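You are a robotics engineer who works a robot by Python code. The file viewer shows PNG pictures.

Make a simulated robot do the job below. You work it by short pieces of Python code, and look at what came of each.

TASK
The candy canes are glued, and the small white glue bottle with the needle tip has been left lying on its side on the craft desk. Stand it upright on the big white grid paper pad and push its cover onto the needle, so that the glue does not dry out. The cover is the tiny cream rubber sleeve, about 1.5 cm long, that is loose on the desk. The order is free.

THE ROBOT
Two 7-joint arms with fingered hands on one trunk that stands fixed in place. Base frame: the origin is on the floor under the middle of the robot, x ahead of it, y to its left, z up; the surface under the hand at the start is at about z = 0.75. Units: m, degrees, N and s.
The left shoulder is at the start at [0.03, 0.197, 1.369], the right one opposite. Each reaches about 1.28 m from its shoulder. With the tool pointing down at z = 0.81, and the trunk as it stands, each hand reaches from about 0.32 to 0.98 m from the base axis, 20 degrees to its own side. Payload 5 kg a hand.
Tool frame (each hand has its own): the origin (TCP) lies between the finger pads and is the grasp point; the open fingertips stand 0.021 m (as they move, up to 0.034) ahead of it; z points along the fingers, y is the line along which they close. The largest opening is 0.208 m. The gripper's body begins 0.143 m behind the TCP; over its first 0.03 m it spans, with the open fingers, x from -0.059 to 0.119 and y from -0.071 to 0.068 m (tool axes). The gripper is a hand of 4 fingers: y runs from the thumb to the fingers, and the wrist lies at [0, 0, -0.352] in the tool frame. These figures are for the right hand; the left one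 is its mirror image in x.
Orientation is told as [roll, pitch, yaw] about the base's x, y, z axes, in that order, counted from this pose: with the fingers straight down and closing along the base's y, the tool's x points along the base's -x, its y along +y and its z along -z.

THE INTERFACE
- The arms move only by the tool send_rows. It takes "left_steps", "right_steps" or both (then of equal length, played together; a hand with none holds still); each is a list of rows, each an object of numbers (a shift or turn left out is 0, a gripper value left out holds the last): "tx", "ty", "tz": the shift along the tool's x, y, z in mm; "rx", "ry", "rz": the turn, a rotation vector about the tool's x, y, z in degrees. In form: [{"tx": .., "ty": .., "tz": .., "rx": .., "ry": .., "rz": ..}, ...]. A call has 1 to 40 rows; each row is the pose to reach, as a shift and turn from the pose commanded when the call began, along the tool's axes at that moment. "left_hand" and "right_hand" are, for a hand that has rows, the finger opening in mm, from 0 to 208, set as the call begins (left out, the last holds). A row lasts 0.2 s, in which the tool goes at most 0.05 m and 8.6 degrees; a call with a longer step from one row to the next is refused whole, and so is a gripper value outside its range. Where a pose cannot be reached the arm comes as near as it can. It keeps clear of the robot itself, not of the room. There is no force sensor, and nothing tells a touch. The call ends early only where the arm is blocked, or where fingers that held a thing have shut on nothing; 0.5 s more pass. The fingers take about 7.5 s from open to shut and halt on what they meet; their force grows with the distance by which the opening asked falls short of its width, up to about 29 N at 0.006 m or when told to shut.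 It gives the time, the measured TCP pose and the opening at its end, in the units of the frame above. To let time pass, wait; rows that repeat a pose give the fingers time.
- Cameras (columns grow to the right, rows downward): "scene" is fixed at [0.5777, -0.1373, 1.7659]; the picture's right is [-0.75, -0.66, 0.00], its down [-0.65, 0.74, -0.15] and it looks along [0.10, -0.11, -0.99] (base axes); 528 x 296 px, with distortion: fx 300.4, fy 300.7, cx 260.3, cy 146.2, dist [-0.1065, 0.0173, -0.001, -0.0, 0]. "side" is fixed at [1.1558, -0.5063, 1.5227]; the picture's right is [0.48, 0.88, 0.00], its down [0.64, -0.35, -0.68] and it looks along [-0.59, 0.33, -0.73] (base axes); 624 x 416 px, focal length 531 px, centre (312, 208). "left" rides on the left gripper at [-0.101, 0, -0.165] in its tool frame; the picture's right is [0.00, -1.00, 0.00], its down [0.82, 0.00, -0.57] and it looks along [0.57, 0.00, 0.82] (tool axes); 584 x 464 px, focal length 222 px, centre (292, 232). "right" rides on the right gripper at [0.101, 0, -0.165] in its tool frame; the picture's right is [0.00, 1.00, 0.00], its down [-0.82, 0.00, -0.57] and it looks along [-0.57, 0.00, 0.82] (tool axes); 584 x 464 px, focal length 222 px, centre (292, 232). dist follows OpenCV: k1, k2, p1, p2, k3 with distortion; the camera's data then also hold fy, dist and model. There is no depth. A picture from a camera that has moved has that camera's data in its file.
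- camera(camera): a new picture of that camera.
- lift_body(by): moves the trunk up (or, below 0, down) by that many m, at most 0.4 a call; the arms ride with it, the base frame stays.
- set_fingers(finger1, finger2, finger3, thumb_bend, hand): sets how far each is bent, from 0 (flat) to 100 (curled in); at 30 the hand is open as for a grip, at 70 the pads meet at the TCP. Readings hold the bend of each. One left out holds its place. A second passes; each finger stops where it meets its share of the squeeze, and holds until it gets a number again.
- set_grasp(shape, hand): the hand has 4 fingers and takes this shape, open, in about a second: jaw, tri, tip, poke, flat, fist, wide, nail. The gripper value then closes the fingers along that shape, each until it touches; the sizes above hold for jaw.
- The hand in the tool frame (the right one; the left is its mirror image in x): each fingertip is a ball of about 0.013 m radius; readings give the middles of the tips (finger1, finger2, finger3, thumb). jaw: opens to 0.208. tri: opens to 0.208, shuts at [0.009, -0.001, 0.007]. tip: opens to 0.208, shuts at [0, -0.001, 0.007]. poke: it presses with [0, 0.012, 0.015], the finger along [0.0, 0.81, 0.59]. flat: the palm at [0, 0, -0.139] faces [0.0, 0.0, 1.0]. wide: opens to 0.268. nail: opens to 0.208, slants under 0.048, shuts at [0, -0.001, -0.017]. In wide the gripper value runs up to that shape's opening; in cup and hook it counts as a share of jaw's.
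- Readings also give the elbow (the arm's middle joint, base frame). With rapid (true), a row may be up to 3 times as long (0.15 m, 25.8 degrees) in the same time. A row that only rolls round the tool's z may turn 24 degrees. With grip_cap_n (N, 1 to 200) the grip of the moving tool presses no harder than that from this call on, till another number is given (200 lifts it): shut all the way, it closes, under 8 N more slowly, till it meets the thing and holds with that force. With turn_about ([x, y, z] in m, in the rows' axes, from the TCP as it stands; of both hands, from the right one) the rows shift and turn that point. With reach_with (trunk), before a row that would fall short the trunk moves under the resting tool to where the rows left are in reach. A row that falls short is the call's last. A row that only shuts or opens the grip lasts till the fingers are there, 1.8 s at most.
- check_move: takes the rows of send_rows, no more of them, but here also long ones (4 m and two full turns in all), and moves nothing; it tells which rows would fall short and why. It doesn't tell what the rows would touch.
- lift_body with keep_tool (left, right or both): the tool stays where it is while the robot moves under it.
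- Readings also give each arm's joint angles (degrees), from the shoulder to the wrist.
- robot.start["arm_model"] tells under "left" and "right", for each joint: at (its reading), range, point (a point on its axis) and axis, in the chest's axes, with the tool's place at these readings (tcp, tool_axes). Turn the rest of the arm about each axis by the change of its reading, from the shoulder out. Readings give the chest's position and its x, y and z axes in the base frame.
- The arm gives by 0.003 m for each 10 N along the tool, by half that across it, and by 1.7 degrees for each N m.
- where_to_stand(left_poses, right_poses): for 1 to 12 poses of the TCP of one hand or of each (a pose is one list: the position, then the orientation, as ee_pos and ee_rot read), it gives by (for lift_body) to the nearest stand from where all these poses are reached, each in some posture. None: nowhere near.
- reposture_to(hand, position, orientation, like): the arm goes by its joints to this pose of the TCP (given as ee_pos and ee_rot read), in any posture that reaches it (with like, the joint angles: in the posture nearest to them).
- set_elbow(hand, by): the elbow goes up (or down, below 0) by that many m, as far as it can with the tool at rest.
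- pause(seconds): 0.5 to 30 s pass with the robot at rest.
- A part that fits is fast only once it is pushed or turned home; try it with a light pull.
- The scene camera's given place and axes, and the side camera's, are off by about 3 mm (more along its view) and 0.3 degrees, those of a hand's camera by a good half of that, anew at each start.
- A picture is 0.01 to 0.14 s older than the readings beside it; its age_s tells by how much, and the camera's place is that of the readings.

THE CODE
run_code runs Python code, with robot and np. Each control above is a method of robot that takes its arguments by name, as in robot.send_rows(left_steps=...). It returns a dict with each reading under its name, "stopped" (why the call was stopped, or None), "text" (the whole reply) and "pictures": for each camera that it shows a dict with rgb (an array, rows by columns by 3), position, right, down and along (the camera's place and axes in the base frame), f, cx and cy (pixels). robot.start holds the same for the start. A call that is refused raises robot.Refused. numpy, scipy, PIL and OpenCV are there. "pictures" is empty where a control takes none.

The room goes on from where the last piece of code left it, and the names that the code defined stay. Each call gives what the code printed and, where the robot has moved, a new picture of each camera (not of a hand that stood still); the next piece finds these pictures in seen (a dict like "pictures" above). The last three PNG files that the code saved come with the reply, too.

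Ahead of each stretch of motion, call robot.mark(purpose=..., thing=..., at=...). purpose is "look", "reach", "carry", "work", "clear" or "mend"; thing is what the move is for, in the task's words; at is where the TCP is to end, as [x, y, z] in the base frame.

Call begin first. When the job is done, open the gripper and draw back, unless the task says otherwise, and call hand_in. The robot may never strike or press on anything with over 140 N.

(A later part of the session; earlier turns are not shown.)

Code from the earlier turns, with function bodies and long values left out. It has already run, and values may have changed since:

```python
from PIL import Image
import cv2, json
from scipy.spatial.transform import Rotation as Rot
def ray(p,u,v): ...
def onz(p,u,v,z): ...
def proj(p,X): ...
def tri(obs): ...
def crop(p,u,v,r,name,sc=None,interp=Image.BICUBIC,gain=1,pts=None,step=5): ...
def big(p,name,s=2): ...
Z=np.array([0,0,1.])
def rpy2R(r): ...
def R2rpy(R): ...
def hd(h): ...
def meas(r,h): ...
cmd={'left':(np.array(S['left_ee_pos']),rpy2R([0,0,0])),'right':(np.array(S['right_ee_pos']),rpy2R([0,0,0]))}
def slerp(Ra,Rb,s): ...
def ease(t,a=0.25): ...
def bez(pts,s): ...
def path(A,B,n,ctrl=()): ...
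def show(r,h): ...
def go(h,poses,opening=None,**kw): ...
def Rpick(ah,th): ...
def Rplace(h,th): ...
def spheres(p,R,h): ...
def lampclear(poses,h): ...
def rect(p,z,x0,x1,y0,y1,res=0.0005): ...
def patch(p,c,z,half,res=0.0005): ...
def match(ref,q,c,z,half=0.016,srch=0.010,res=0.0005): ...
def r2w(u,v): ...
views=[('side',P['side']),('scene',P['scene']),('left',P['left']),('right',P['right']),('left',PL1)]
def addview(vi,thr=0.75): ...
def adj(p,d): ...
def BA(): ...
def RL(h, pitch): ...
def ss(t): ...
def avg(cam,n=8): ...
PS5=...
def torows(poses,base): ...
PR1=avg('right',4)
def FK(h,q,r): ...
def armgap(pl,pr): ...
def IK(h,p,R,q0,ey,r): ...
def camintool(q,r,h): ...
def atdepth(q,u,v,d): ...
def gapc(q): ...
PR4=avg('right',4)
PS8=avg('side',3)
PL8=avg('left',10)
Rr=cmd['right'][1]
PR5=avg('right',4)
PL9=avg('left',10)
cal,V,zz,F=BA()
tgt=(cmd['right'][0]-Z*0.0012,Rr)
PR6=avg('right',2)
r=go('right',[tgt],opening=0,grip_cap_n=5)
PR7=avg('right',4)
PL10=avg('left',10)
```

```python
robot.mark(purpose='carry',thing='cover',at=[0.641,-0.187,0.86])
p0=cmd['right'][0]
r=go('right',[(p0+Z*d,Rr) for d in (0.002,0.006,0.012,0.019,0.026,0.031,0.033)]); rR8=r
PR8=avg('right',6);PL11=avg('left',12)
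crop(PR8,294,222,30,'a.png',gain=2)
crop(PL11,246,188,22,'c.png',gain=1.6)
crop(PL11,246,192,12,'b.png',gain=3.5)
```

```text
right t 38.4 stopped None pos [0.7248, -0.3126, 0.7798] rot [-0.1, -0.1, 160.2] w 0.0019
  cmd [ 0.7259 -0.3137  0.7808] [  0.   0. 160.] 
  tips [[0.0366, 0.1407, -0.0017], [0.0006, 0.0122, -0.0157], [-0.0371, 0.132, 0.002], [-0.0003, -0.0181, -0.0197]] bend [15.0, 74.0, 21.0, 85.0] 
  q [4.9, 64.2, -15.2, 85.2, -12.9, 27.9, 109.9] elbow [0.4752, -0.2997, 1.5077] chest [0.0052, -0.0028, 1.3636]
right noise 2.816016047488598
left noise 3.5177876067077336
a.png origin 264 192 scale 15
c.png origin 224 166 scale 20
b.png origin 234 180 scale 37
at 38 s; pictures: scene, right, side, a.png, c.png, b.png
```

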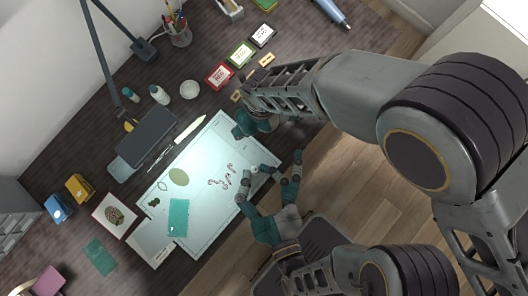

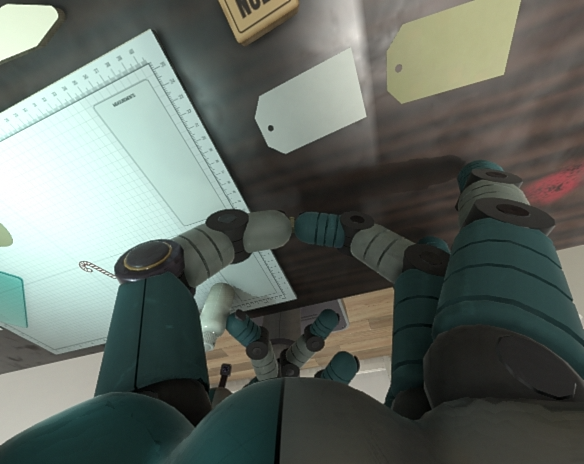

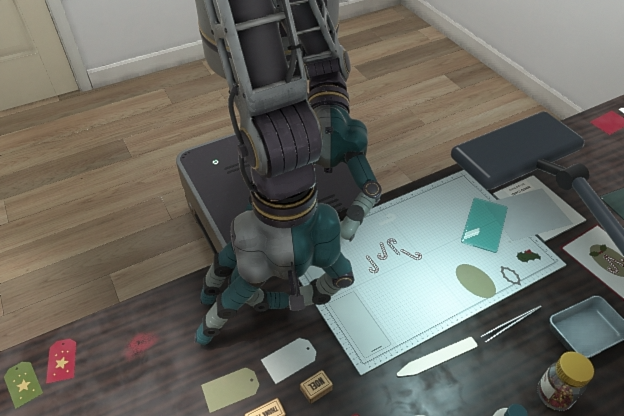

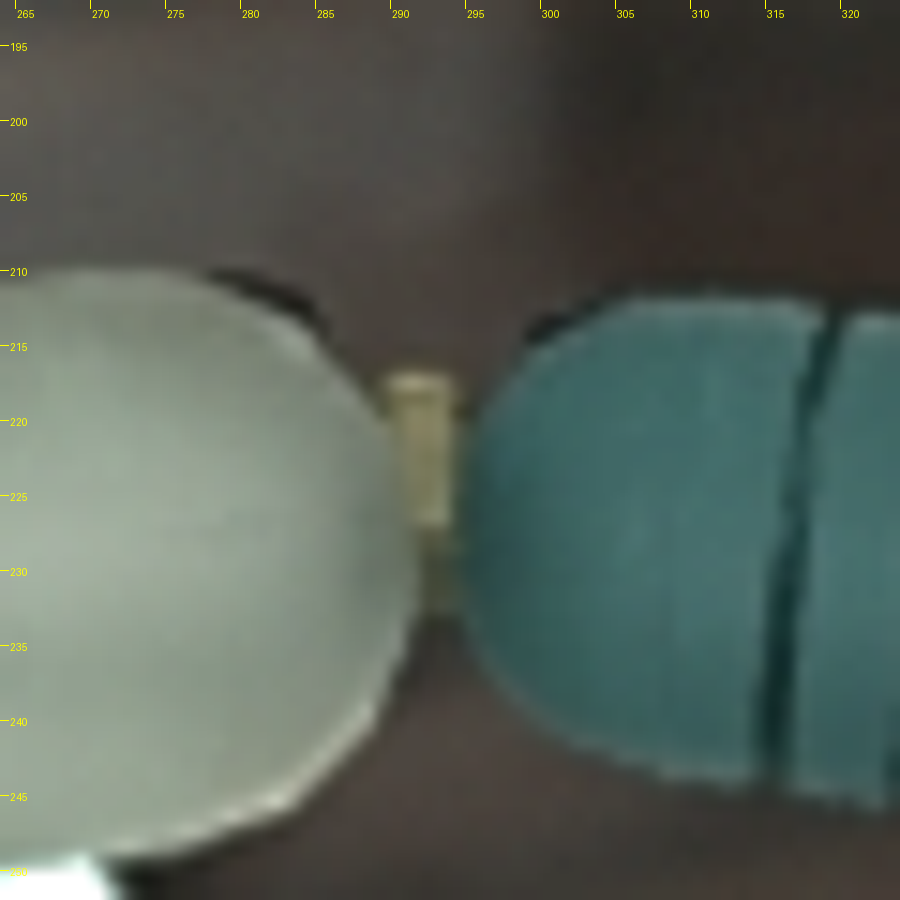

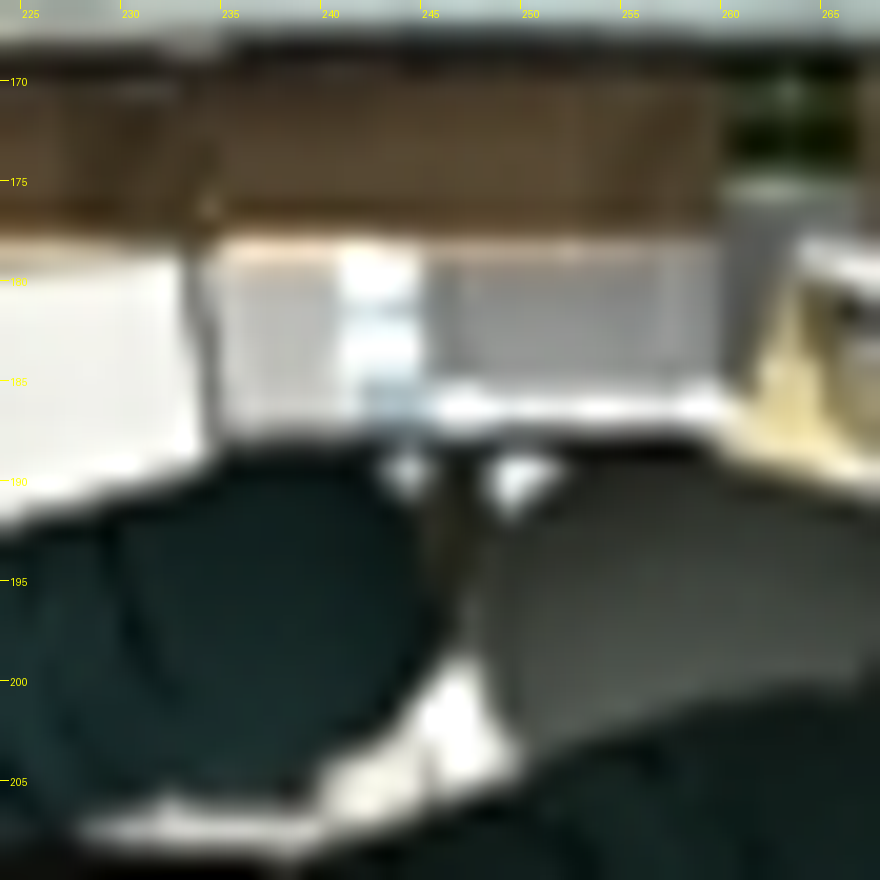

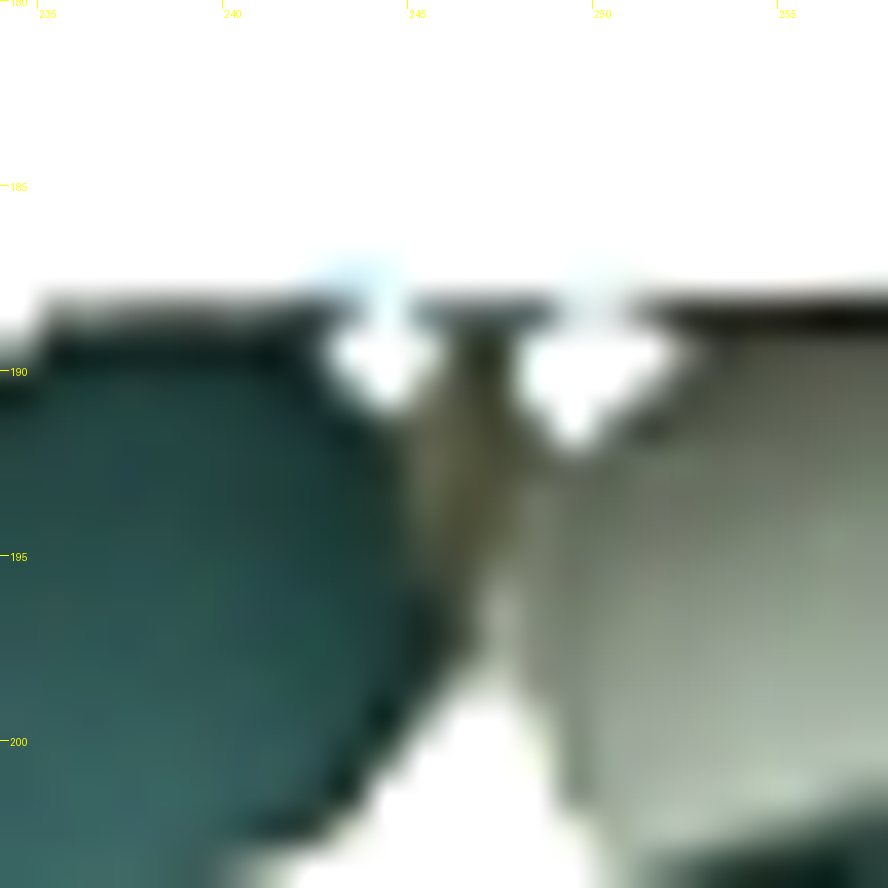

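```python
l=adj(PL11,cal[2]); s=adj(PS5,cal[0])
crop(PR1,220,308,18,'a.png',gain=1.5)
crop(PL11,294,252,20,'b.png')
T=tri([(l,295.0,265.8),(s,332.4,213.9)]);B=tri([(l,293.3,163.3),(s,330.8,248.7)]); print(T,B,T[0]-B[0])
print(proj(V[6],T[0]),proj(V[7],T[0]))
print('depth of mouth',(np.array([0.7253,-0.3123,0.7502])-V[10]['position'])@V[10]['along'])
q=adj(PR8,cal[3]); m=atdepth(q,291.8,220.4,0.1905); print('mouth',m,'cmd',cmd['right'][0])
mt=Rr.T@(m-cmd['right'][0]); print(mt)
YI=-158
Ri=rpy2R([0,0,YI])@Rot.from_euler('x',-3,degrees=True).as_matrix(); print(Ri@np.array([0,0.059,-1]))
N=T[0].copy()
hovR=(N+Z*0.011-Ri@mt,Ri)
n=18
poses=[(bez([cmd['right'][0],cmd['right'][0]+Z*0.12,hovR[0]+Z*0.045,hovR[0]],ease(i/n)),slerp(Rr,Ri,ease(min(1,i/14)))) for i in range(1,n+1)]
def chain(pts,r,k=5): return [(np.array(a)+(np.array(b)-a)*t,r) for a,b in zip(pts[:-1],pts[1:]) for t in np.linspace(0,1,k)]
RH=chain([[0,-.018,-.02],[0,-.05,-.03]],.017)+chain([[0,-.05,-.03],[0,-.088,-.06],[0,-.055,-.14]],.022)+chain([[0,.012,-.016],[0,.048,-.025],[0,.085,-.06],[0,.05,-.14]],.018)
for x in(-.037,.037): RH+=chain([[x,.132,.002],[x,.125,-.03],[x,.10,-.075],[x,.05,-.14]],.018)
RH+=[(np.array([0,0,-.185]),.08)]
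LH=chain([[0,-.03,.006],[0,-.048,-.025]],.018)+chain([[0,-.048,-.025],[0,-.078,-.065],[0,-.055,-.14]],.022)+chain([[0,.024,.008],[0,.05,-.015],[0,.075,-.06],[0,.05,-.14]],.018)
for x in(-.037,.037): LH+=chain([[x,.135,.001],[x,.125,-.03],[x,.10,-.075],[x,.05,-.14]],.018)
LH+=[(np.array([x,y,z]),.025) for x in(-.035,0,.035) for y in(-.045,0,.045) for z in(-.168,-.2)]
def handgap(p,R):
    pl_,Rl=cmd['left']; return min(np.linalg.norm(p+R@c-pl_-Rl@c2)-r-r2 for c,r in RH for c2,r2 in LH)
def botgap(p,R): return min(np.linalg.norm(p+R@c-(N-Z*d))-r-rb for c,r in RH for d,rb in[(0,0),(.028,.01),(.045,.015),(.07,.015)])
print(np.array([[handgap(*x),botgap(*x),x[0][2]] for x in poses]).T, handgap(hovR[0]-Z*0.027,Ri), lampclear(poses,'right').min())
print(robot.check_move(right_steps=torows(poses,cmd['right']))['text'])
```

```text
a.png origin 202 290 scale 25
b.png origin 274 232 scale 22
(array([ 0.6394, -0.1883,  0.8509]), [array([0.8, 0.1]), array([-0.4,  0. ])]) (array([ 0.6396, -0.1887,  0.7561]), [array([0.9, 0. ]), array([-0.4,  0. ])]) [-0.0002  0.0004  0.0948]
[215.8173 322.9869] [215.34   322.8508]
depth of mouth 0.1907511679344837
mouth [ 0.7254 -0.3116  0.7837] cmd [ 0.7259 -0.3137  0.7808]
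[-0.0011 -0.0018 -0.003 ]
[ 0.0025 -0.0061  1.0017]
[[0.0827 0.0876 0.0885 0.0874 0.0865 0.0855 0.0843 0.0825 0.0792 0.0753
  0.0681 0.0615 0.0545 0.0467 0.04   0.035  0.0319 0.0309]
 [0.09   0.0893 0.0884 0.0849 0.0793 0.0718 0.0636 0.055  0.0484 0.0442
  0.0425 0.0367 0.0313 0.0265 0.0193 0.0141 0.011  0.01  ]
 [0.7837 0.7922 0.8055 0.8223 0.8401 0.8552 0.867  0.8758 0.8818 0.885
  0.8856 0.8839 0.8799 0.8741 0.8682 0.8633 0.8601 0.859 ]] 0.005441445720729167 0.05246991369737236
every row is in reach
right fingertips at the last pose, as now bent (base frame): [[0.727, -0.306, 0.867], [0.644, -0.2, 0.875], [0.655, -0.325, 0.863], [0.633, -0.173, 0.876]]
at 38 s; pictures: scene, side, a.png, b.png
```

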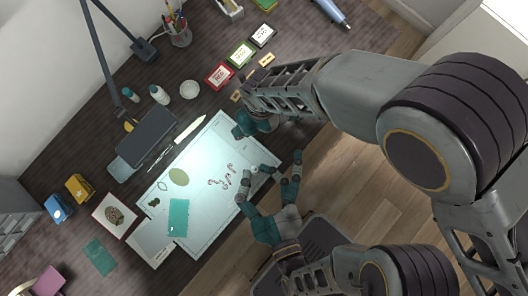

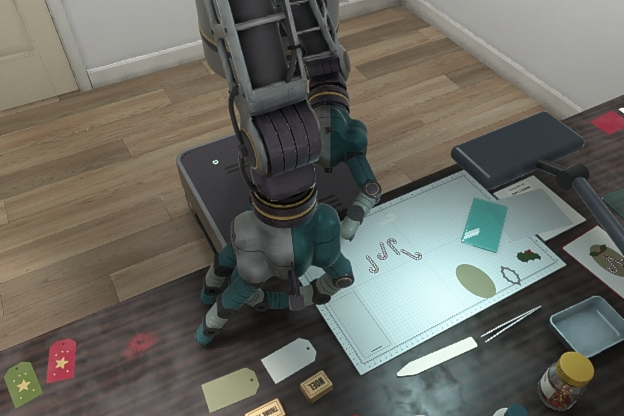

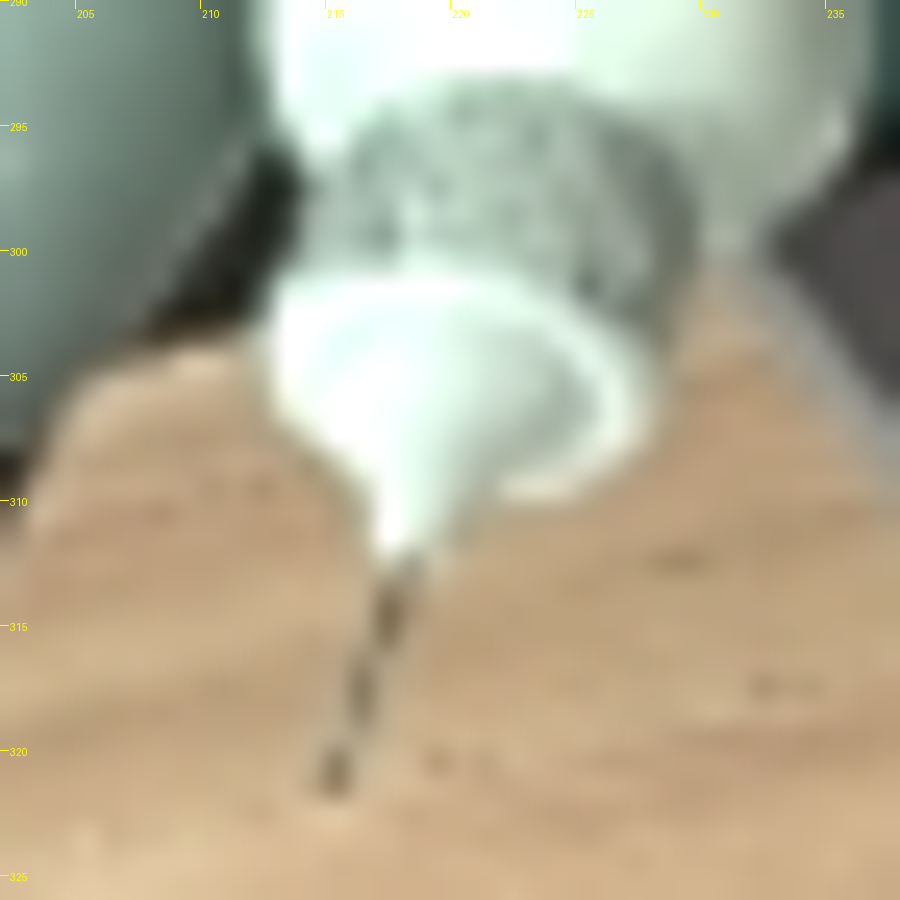

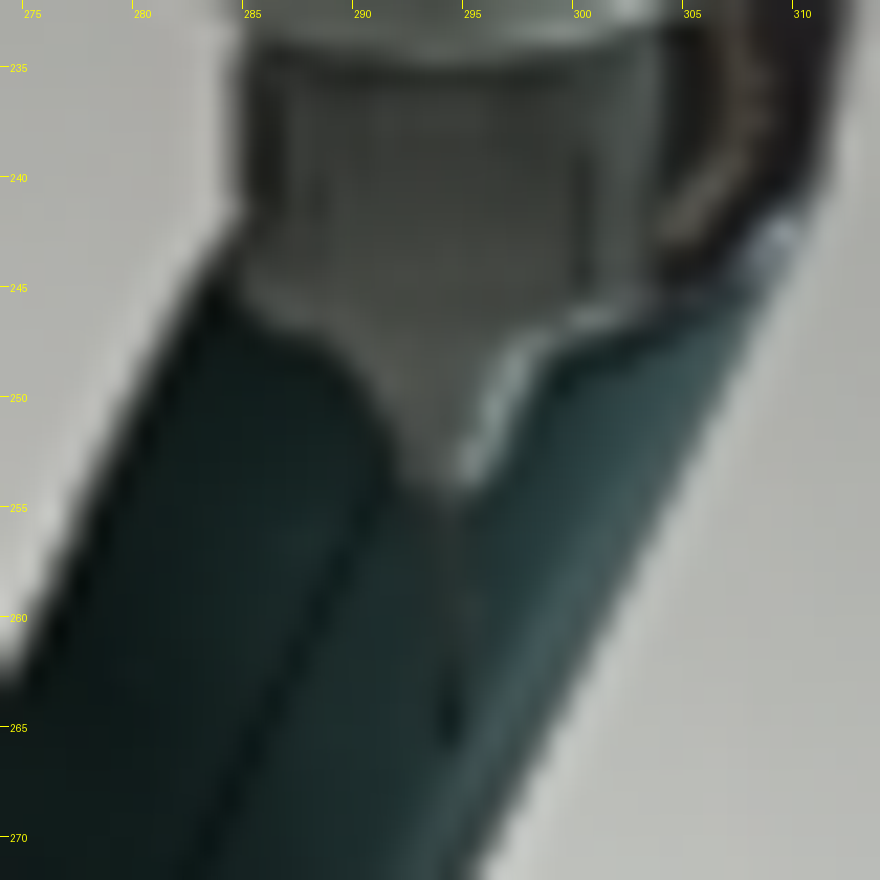

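```python
N=tri([(l,294.5,265.8),(s,332.4,213.9),(V[6],215.3,321.9)]); print(N); N=N[0]
for y in(-140,-150,-158,-165,-172,-180):
    R_=rpy2R([0,0,y])@Rot.from_euler('x',-3,degrees=True).as_matrix(); print(y,handgap(N-Z*0.015-R_@mt,R_))
YI=-162
Ri=rpy2R([0,0,YI])@Rot.from_euler('x',-3,degrees=True).as_matrix()
hovR=(N+Z*0.011-Ri@mt,Ri)
poses=[(bez([cmd['right'][0],cmd['right'][0]+Z*0.12,hovR[0]+Z*0.045,hovR[0]],ease(i/n)),slerp(Rr,Ri,ease(min(1,i/14)))) for i in range(1,n+1)]
robot.mark(purpose='carry',thing='cover',at=[float(v) for v in hovR[0]])
r=go('right',poses); rR9=r; show(r,'left')
def look2():
    a=avg('right',8);b=avg('left',16)
    crop(a,292,208,28,'a.png',gain=1.4)
    crop(b,294,266,28,'b.png',gain=1.3)
    crop(b,294,272,12,'c.png',gain=3)
    return a,b
PR9,PL12=look2()
```

```text
(array([ 0.6401, -0.1886,  0.8509]), [array([ 1.3, -0.2]), array([-0.4,  0.3]), array([0.4, 0.7])])
-140 0.013014487572992367
-150 0.008750896604310048
-158 0.006444291474407254
-165 0.0053956921248792256
-172 0.005331637811082007
-180 -0.0064220543212548074
right t 42.5 stopped None pos [0.6409, -0.1891, 0.8576] rot [3.0, 0.0, -162.1] w 0.0019
  cmd [ 0.6418 -0.1901  0.8591] [   3.    0. -162.] 
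  tips [[0.0371, 0.1401, -0.0013], [0.0006, 0.0122, -0.0157], [-0.0371, 0.132, 0.002], [-0.0003, -0.0181, -0.0197]] bend [15.0, 74.0, 21.0, 85.0] 
  q [-10.4, 55.1, -16.4, 106.5, -27.8, 20.9, 99.1] elbow [0.4414, -0.2181, 1.6119] chest [0.0056, -0.0025, 1.3633]
left t 42.5 stopped None pos [0.6296, -0.1854, 0.8025] rot [-3.3, 70.0, 147.8] w 0.0261
  cmd [ 0.6308 -0.187   0.8011] [ -3.3302  69.8685 147.8718] 
  tips [[-0.0365, 0.1413, -0.002], [0.0003, 0.0242, 0.0079], [0.0376, 0.1396, -0.0025], [-0.0002, -0.0305, 0.0063]] bend [15.0, 66.0, 16.0, 64.0] 
  q [-50.8, 103.4, -25.4, 113.1, -163.6, 85.5, 108.0] elbow [0.3342, -0.176, 1.3442] chest [0.0056, -0.0025, 1.3633]
right noise 3.0922373657500595
left noise 2.2661136705299323
a.png origin 264 180 scale 16
b.png origin 266 238 scale 16
c.png origin 282 260 scale 37
at 42 s; pictures: scene, right, side, a.png, b.png, c.png
```

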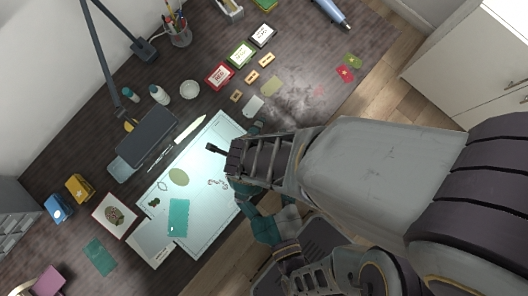

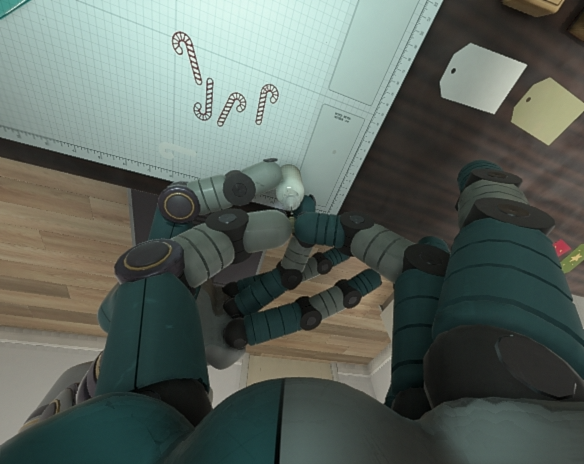

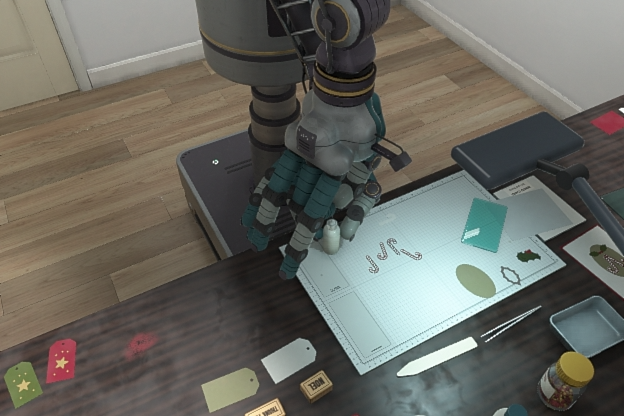

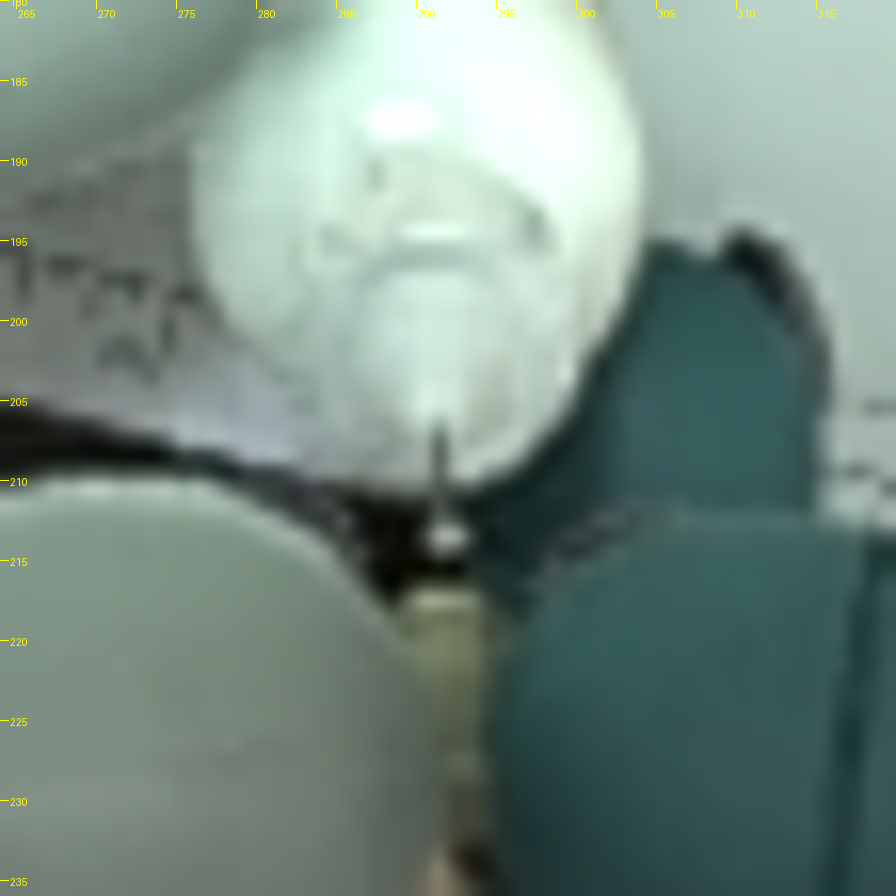

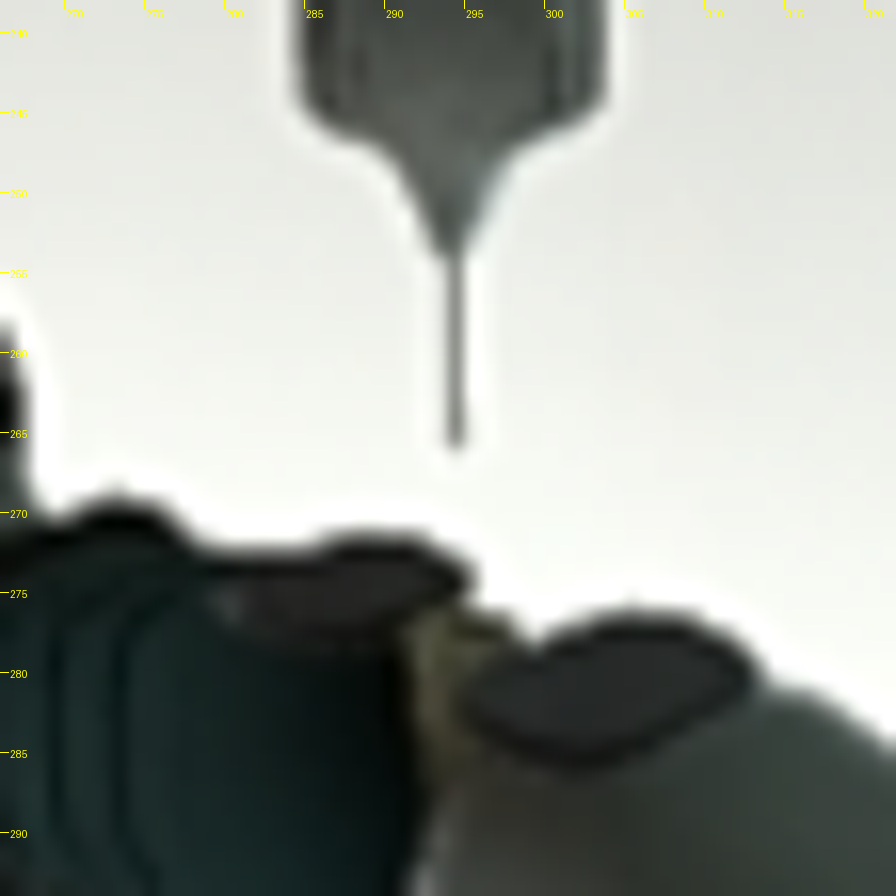

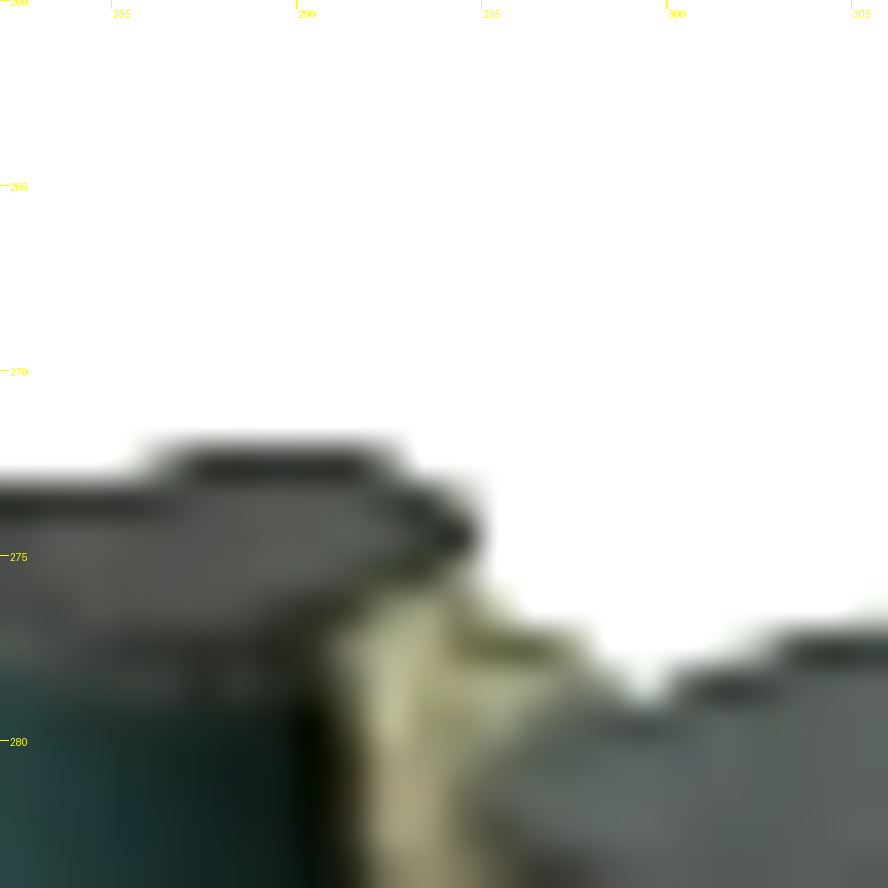

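```python
def rel(a,b,tipR,mouthR,tipL,mouthL):
    qa=adj(a,cal[3]);qb=adj(b,cal[2])
    t=tri([(qa,*tipR),(qb,*tipL)]);m=tri([(qa,*mouthR),(qb,*mouthL)])
    print(t,m,'\nmouth-tip mm',(m[0]-t[0])*1000); return m[0]-t[0]
d=rel(PR9,PL12,(291.85,213.4),(291.75,220.4),(294.5,265.9),(294.9,277.7))
print('needle dir'); rel(PR9,PL12,(291.4,206.6),(291.85,213.4),(294.35,254),(294.5,265.9))
print('cover dir'); rel(PR9,PL12,(291.75,220.4),(292.5,225.5),(294.9,277.7),(295.0,285.8))
def stretch(p,u,v,r,name,lo,hi,interp=Image.BICUBIC):
    q=dict(p); q['rgb']=np.clip((p['f32']-lo)/(hi-lo)*255,0,255).astype(np.uint8); crop(q,u,v,r,name,interp=interp,step=2)
stretch(PL12,295,278,10,'a.png',10,110,Image.NEAREST)
stretch(PR9,292,217,13,'b.png',10,160,Image.NEAREST)
np.set_printoptions(linewidth=200)
print(np.round(PL12['f32'][273:287,289:302,0]).astype(int))
```

```text
(array([ 0.6408, -0.1895,  0.8514]), [array([0.4, 0.7]), array([ 0.6, -0.4])]) (array([ 0.6405, -0.1889,  0.8636]), [array([0.5, 1. ]), array([ 0.8, -0.6])]) 
mouth-tip mm [-0.2688  0.5989 12.1529]
needle dir
(array([ 0.6412, -0.1896,  0.8393]), [array([0.4, 0.7]), array([ 0.7, -0.4])]) (array([ 0.6408, -0.1895,  0.8514]), [array([0.4, 0.7]), array([ 0.6, -0.4])]) 
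mouth-tip mm [-0.3811  0.1407 12.1567]
cover dir
(array([ 0.6405, -0.1889,  0.8636]), [array([0.5, 1. ]), array([ 0.8, -0.6])]) (array([ 0.6409, -0.1889,  0.8724]), [array([0.5, 1.3]), array([ 0.9, -0.7])]) 
mouth-tip mm [ 0.3974 -0.0756  8.8647]
a.png origin 285 268 scale 45
b.png origin 279 204 scale 34
[[ 28  28  27  22  24  55 121 198 199 194 193 194 194]
 [ 29  29  29  27  19  20  98 193 204 198 195 195 196]
 [ 29  28  25  22  23  47 123 193 205 202 203 204 201]
 [ 20  16  22  42  50  44  65  93 113 171 209 206 174]
 [ 13  17  40  57  57  40  34  35  54 118 164 115  76]
 [ 12  13  33  61  56  54  55  50  42  50  71  37  22]
 [  6   3  26  61  51  48  49  37  30  27  26  27  29]
 [  5   2  18  52  52  44  36  29  28  29  30  29  30]
 [  4   2  18  52  54  37  31  31  31  31  31  30  30]
 [  5   3  18  51  52  35  25  28  30  31  32  30  28]
 [  5   3  12  40  48  40  28  20  21  27  29  29  28]
 [  5   4   7  29  43  43  40  29  21  17  17  19  22]
 [  5   4   6  25  38  39  38  33  35  26  22  19  18]
 [  5   4   5  22  34  38  39  37  37  36  37  32  26]]
at 42 s; pictures: a.png, b.png
```

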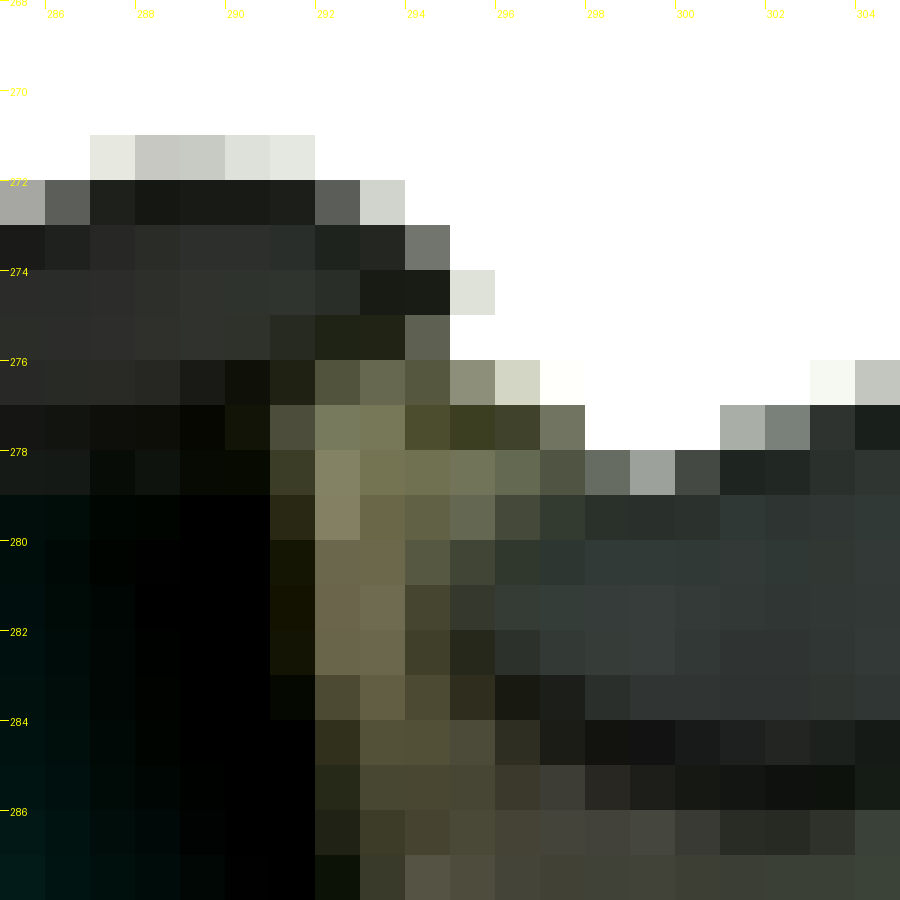

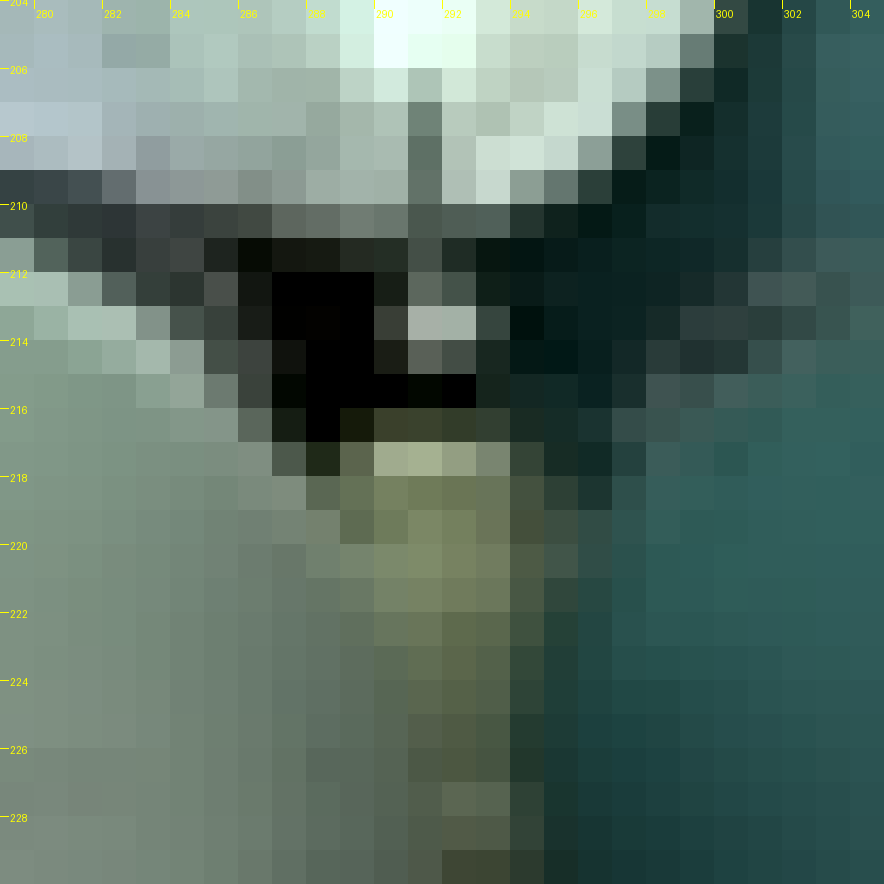

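```python
tgt=(cmd['right'][0]+np.array([0.0002,-0.0005,-0.0095]),Ri)
robot.mark(purpose='carry',thing='cover',at=[float(v) for v in tgt[0]])
r=go('right',path(cmd['right'],tgt,5)); rR10=r
def look2():
    a=avg('right',8);b=avg('left',16)
    crop(a,292,212,24,'a.png',gain=1.3)
    crop(b,294,258,24,'b.png',gain=1.3)
    stretch(b,295,263,14,'c.png',10,130)
    return a,b
PR10,PL13=look2()
def shift(a,b,box,mask=None):
    u0,v0,u1,v1=box
    A=a['f32'].mean(2).astype(np.float32);B=b['f32'].mean(2).astype(np.float32)
    t=A[v0:v1,u0:u1]; k=25
    M=cv2.matchTemplate(B[v0-k:v1+k,u0-k:u1+k],t,cv2.TM_CCOEFF_NORMED); i,j=np.unravel_index(M.argmax(),M.shape)
    W=np.array([[1,0,u0+j-k],[0,1,v0+i-k]],np.float32)
    cc,W=cv2.findTransformECC(t,B,W,cv2.MOTION_TRANSLATION,(3,100,1e-6),None,1)
    return np.array([W[0,2]-u0,W[1,2]-v0]),round(cc,3)
print('nails in left',shift(PL12,PL13,(280,270,312,290)),'bottle in left',shift(PL12,PL13,(280,228,308,252)))
print('bottle in right',shift(PR9,PR10,(274,184,304,206)),'cover in right',shift(PR9,PR10,(288,218,296,230)))
```

```text
right t 43.6 stopped None pos [0.642, -0.191, 0.8494] rot [3.0, 0.0, -162.1] w 0.0019
  cmd [ 0.642  -0.1906  0.8496] [   3.    0. -162.] 
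  tips [[0.0371, 0.1401, -0.0013], [0.0006, 0.0122, -0.0157], [-0.0371, 0.132, 0.002], [-0.0003, -0.0181, -0.0197]] bend [15.0, 74.0, 21.0, 85.0] 
  q [-10.2, 56.0, -16.6, 106.1, -27.8, 20.3, 99.0] elbow [0.4467, -0.2158, 1.6065] chest [0.0057, -0.0028, 1.3633]
right noise 1.3378362495960237
left noise 1.0863105428956645
a.png origin 268 188 scale 18
b.png origin 270 234 scale 18
c.png origin 281 249 scale 32
nails in left (array([-0.8595, -8.1284], dtype=float32), 0.983) bottle in left (array([0.0283, 0.0049], dtype=float32), 0.999)
bottle in right (array([-0.7766,  3.4803], dtype=float32), 0.933) cover in right (array([0.0936, 0.0531], dtype=float32), 0.955)
at 44 s; pictures: scene, right, side, a.png, b.png, c.png
```

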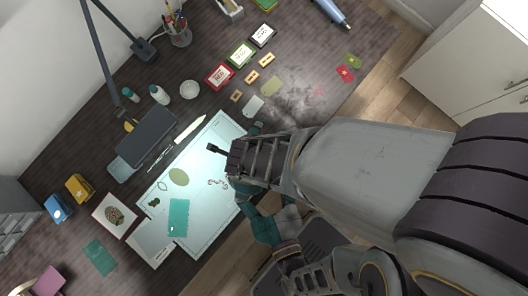

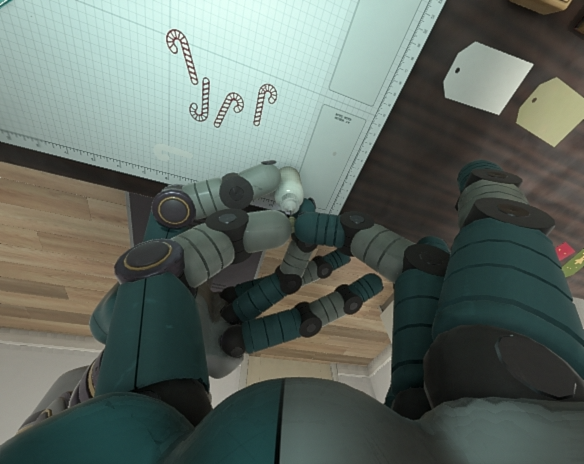

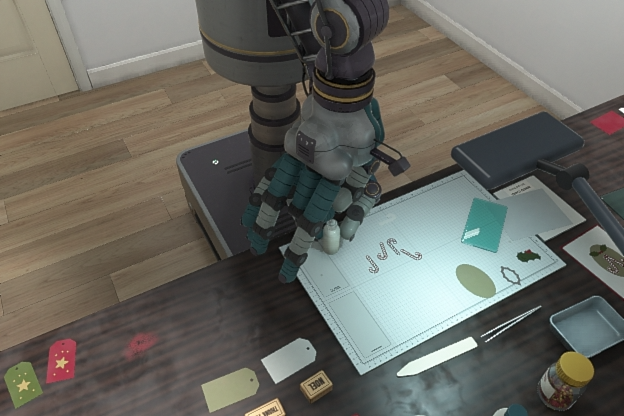

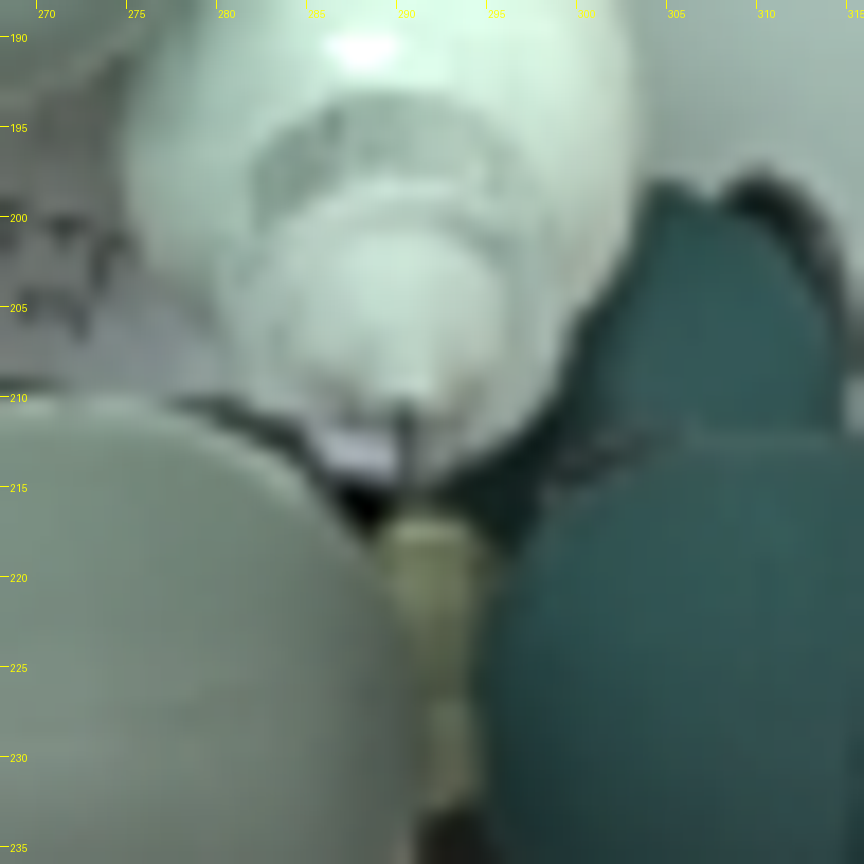

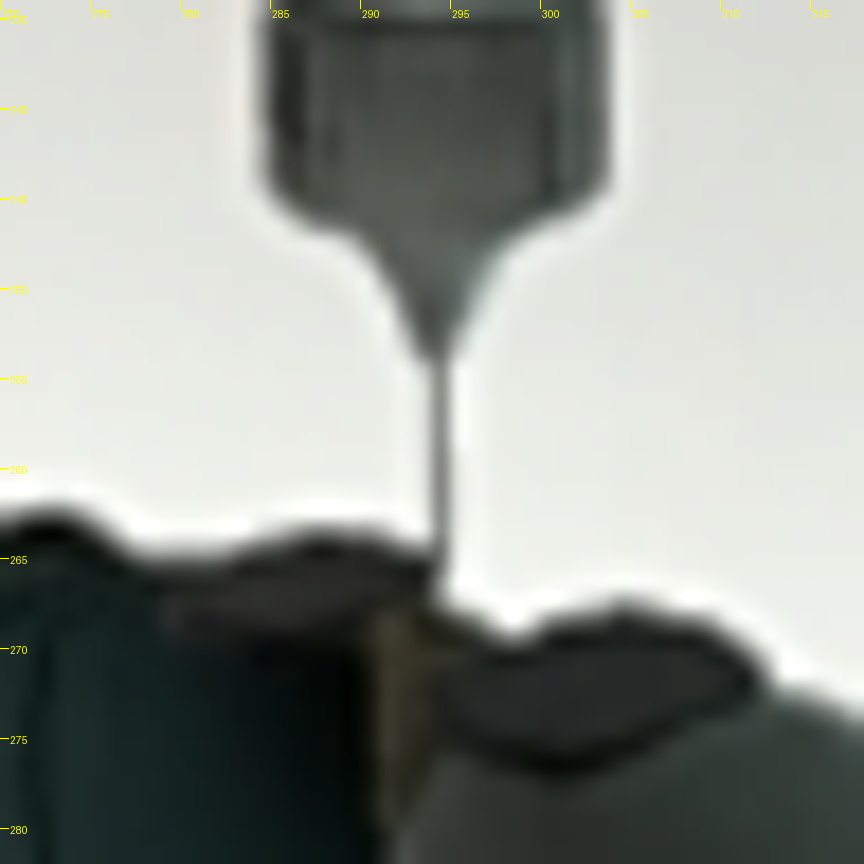

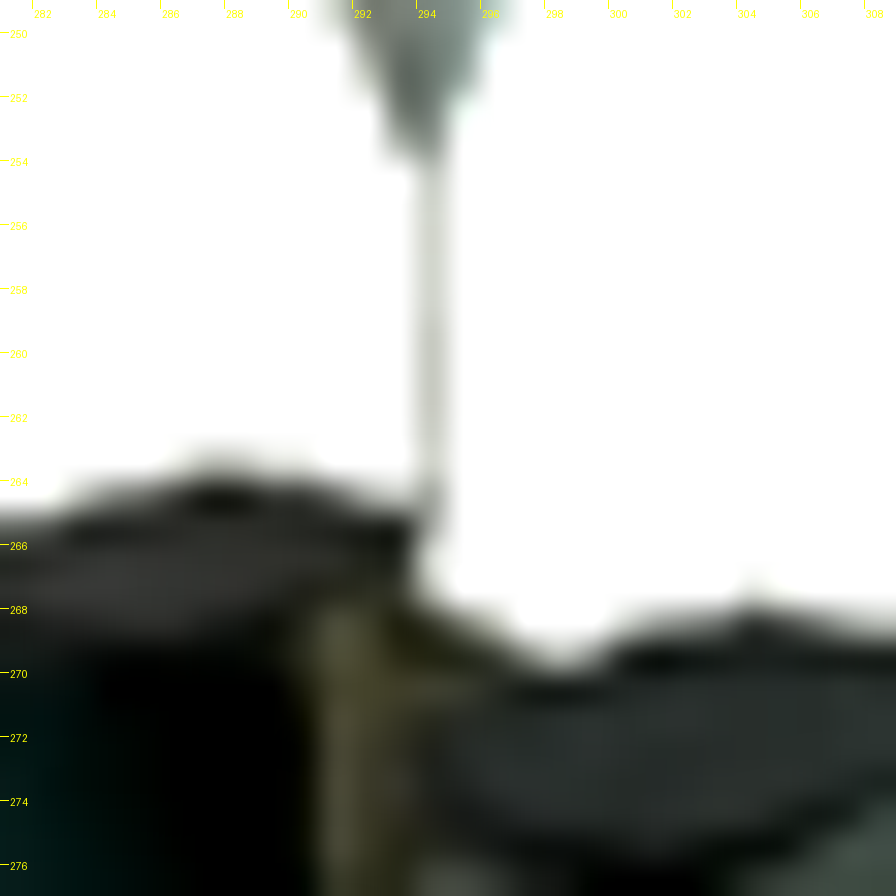

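```python
d=rel(PR10,PL13,(290.85,217.7),(291.8,220.4),(294.45,265.9),(293.9,269.5))
tgt=(cmd['right'][0]+np.array([-d[0]*0.8,-d[1]*0.8,-0.003]),Ri)
r=go('right',path(cmd['right'],tgt,3)); rR11=r
PR11,PL14=look2()
print('nails in left',shift(PL12,PL14,(280,272,312,290)),'bottle in left',shift(PL12,PL14,(280,228,308,252)))
print('bottle in right',shift(PR10,PR11,(274,186,304,208)),'cover in right',shift(PR9,PR11,(288,218,296,230)))
```

```text
(array([ 0.6419, -0.1902,  0.8518]), [array([0.4, 0.9]), array([ 0.7, -0.5])]) (array([ 0.6417, -0.1909,  0.8557]), [array([0.4, 0.9]), array([ 0.7, -0.5])]) 
mouth-tip mm [-0.1064 -0.6504  3.907 ]
right t 44.4 stopped None pos [0.641, -0.1896, 0.8463] rot [3.0, 0.0, -162.1] w 0.0019
  cmd [ 0.6421 -0.1901  0.8466] [   3.    0. -162.] 
  tips [[0.0371, 0.1401, -0.0013], [0.0006, 0.0122, -0.0157], [-0.0371, 0.132, 0.002], [-0.0003, -0.0181, -0.0197]] bend [15.0, 74.0, 21.0, 85.0] 
  q [-10.2, 56.4, -16.7, 106.0, -27.7, 20.1, 99.0] elbow [0.4474, -0.2172, 1.6009] chest [0.0057, -0.0028, 1.3633]
right noise 2.0182667533117598
left noise 4.454213762264787
a.png origin 268 188 scale 18
b.png origin 270 234 scale 18
c.png origin 281 249 scale 32
nails in left (array([ -0.3437, -10.9296], dtype=float32), 0.97) bottle in left (array([ 0.5  , -0.029], dtype=float32), 0.985)
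bottle in right (array([0.4025, 1.1956], dtype=float32), 0.961) cover in right (array([-8.0804,  8.2275], dtype=float32), 0.918)
at 44 s; pictures: scene, right, side, a.png, b.png, c.png
```

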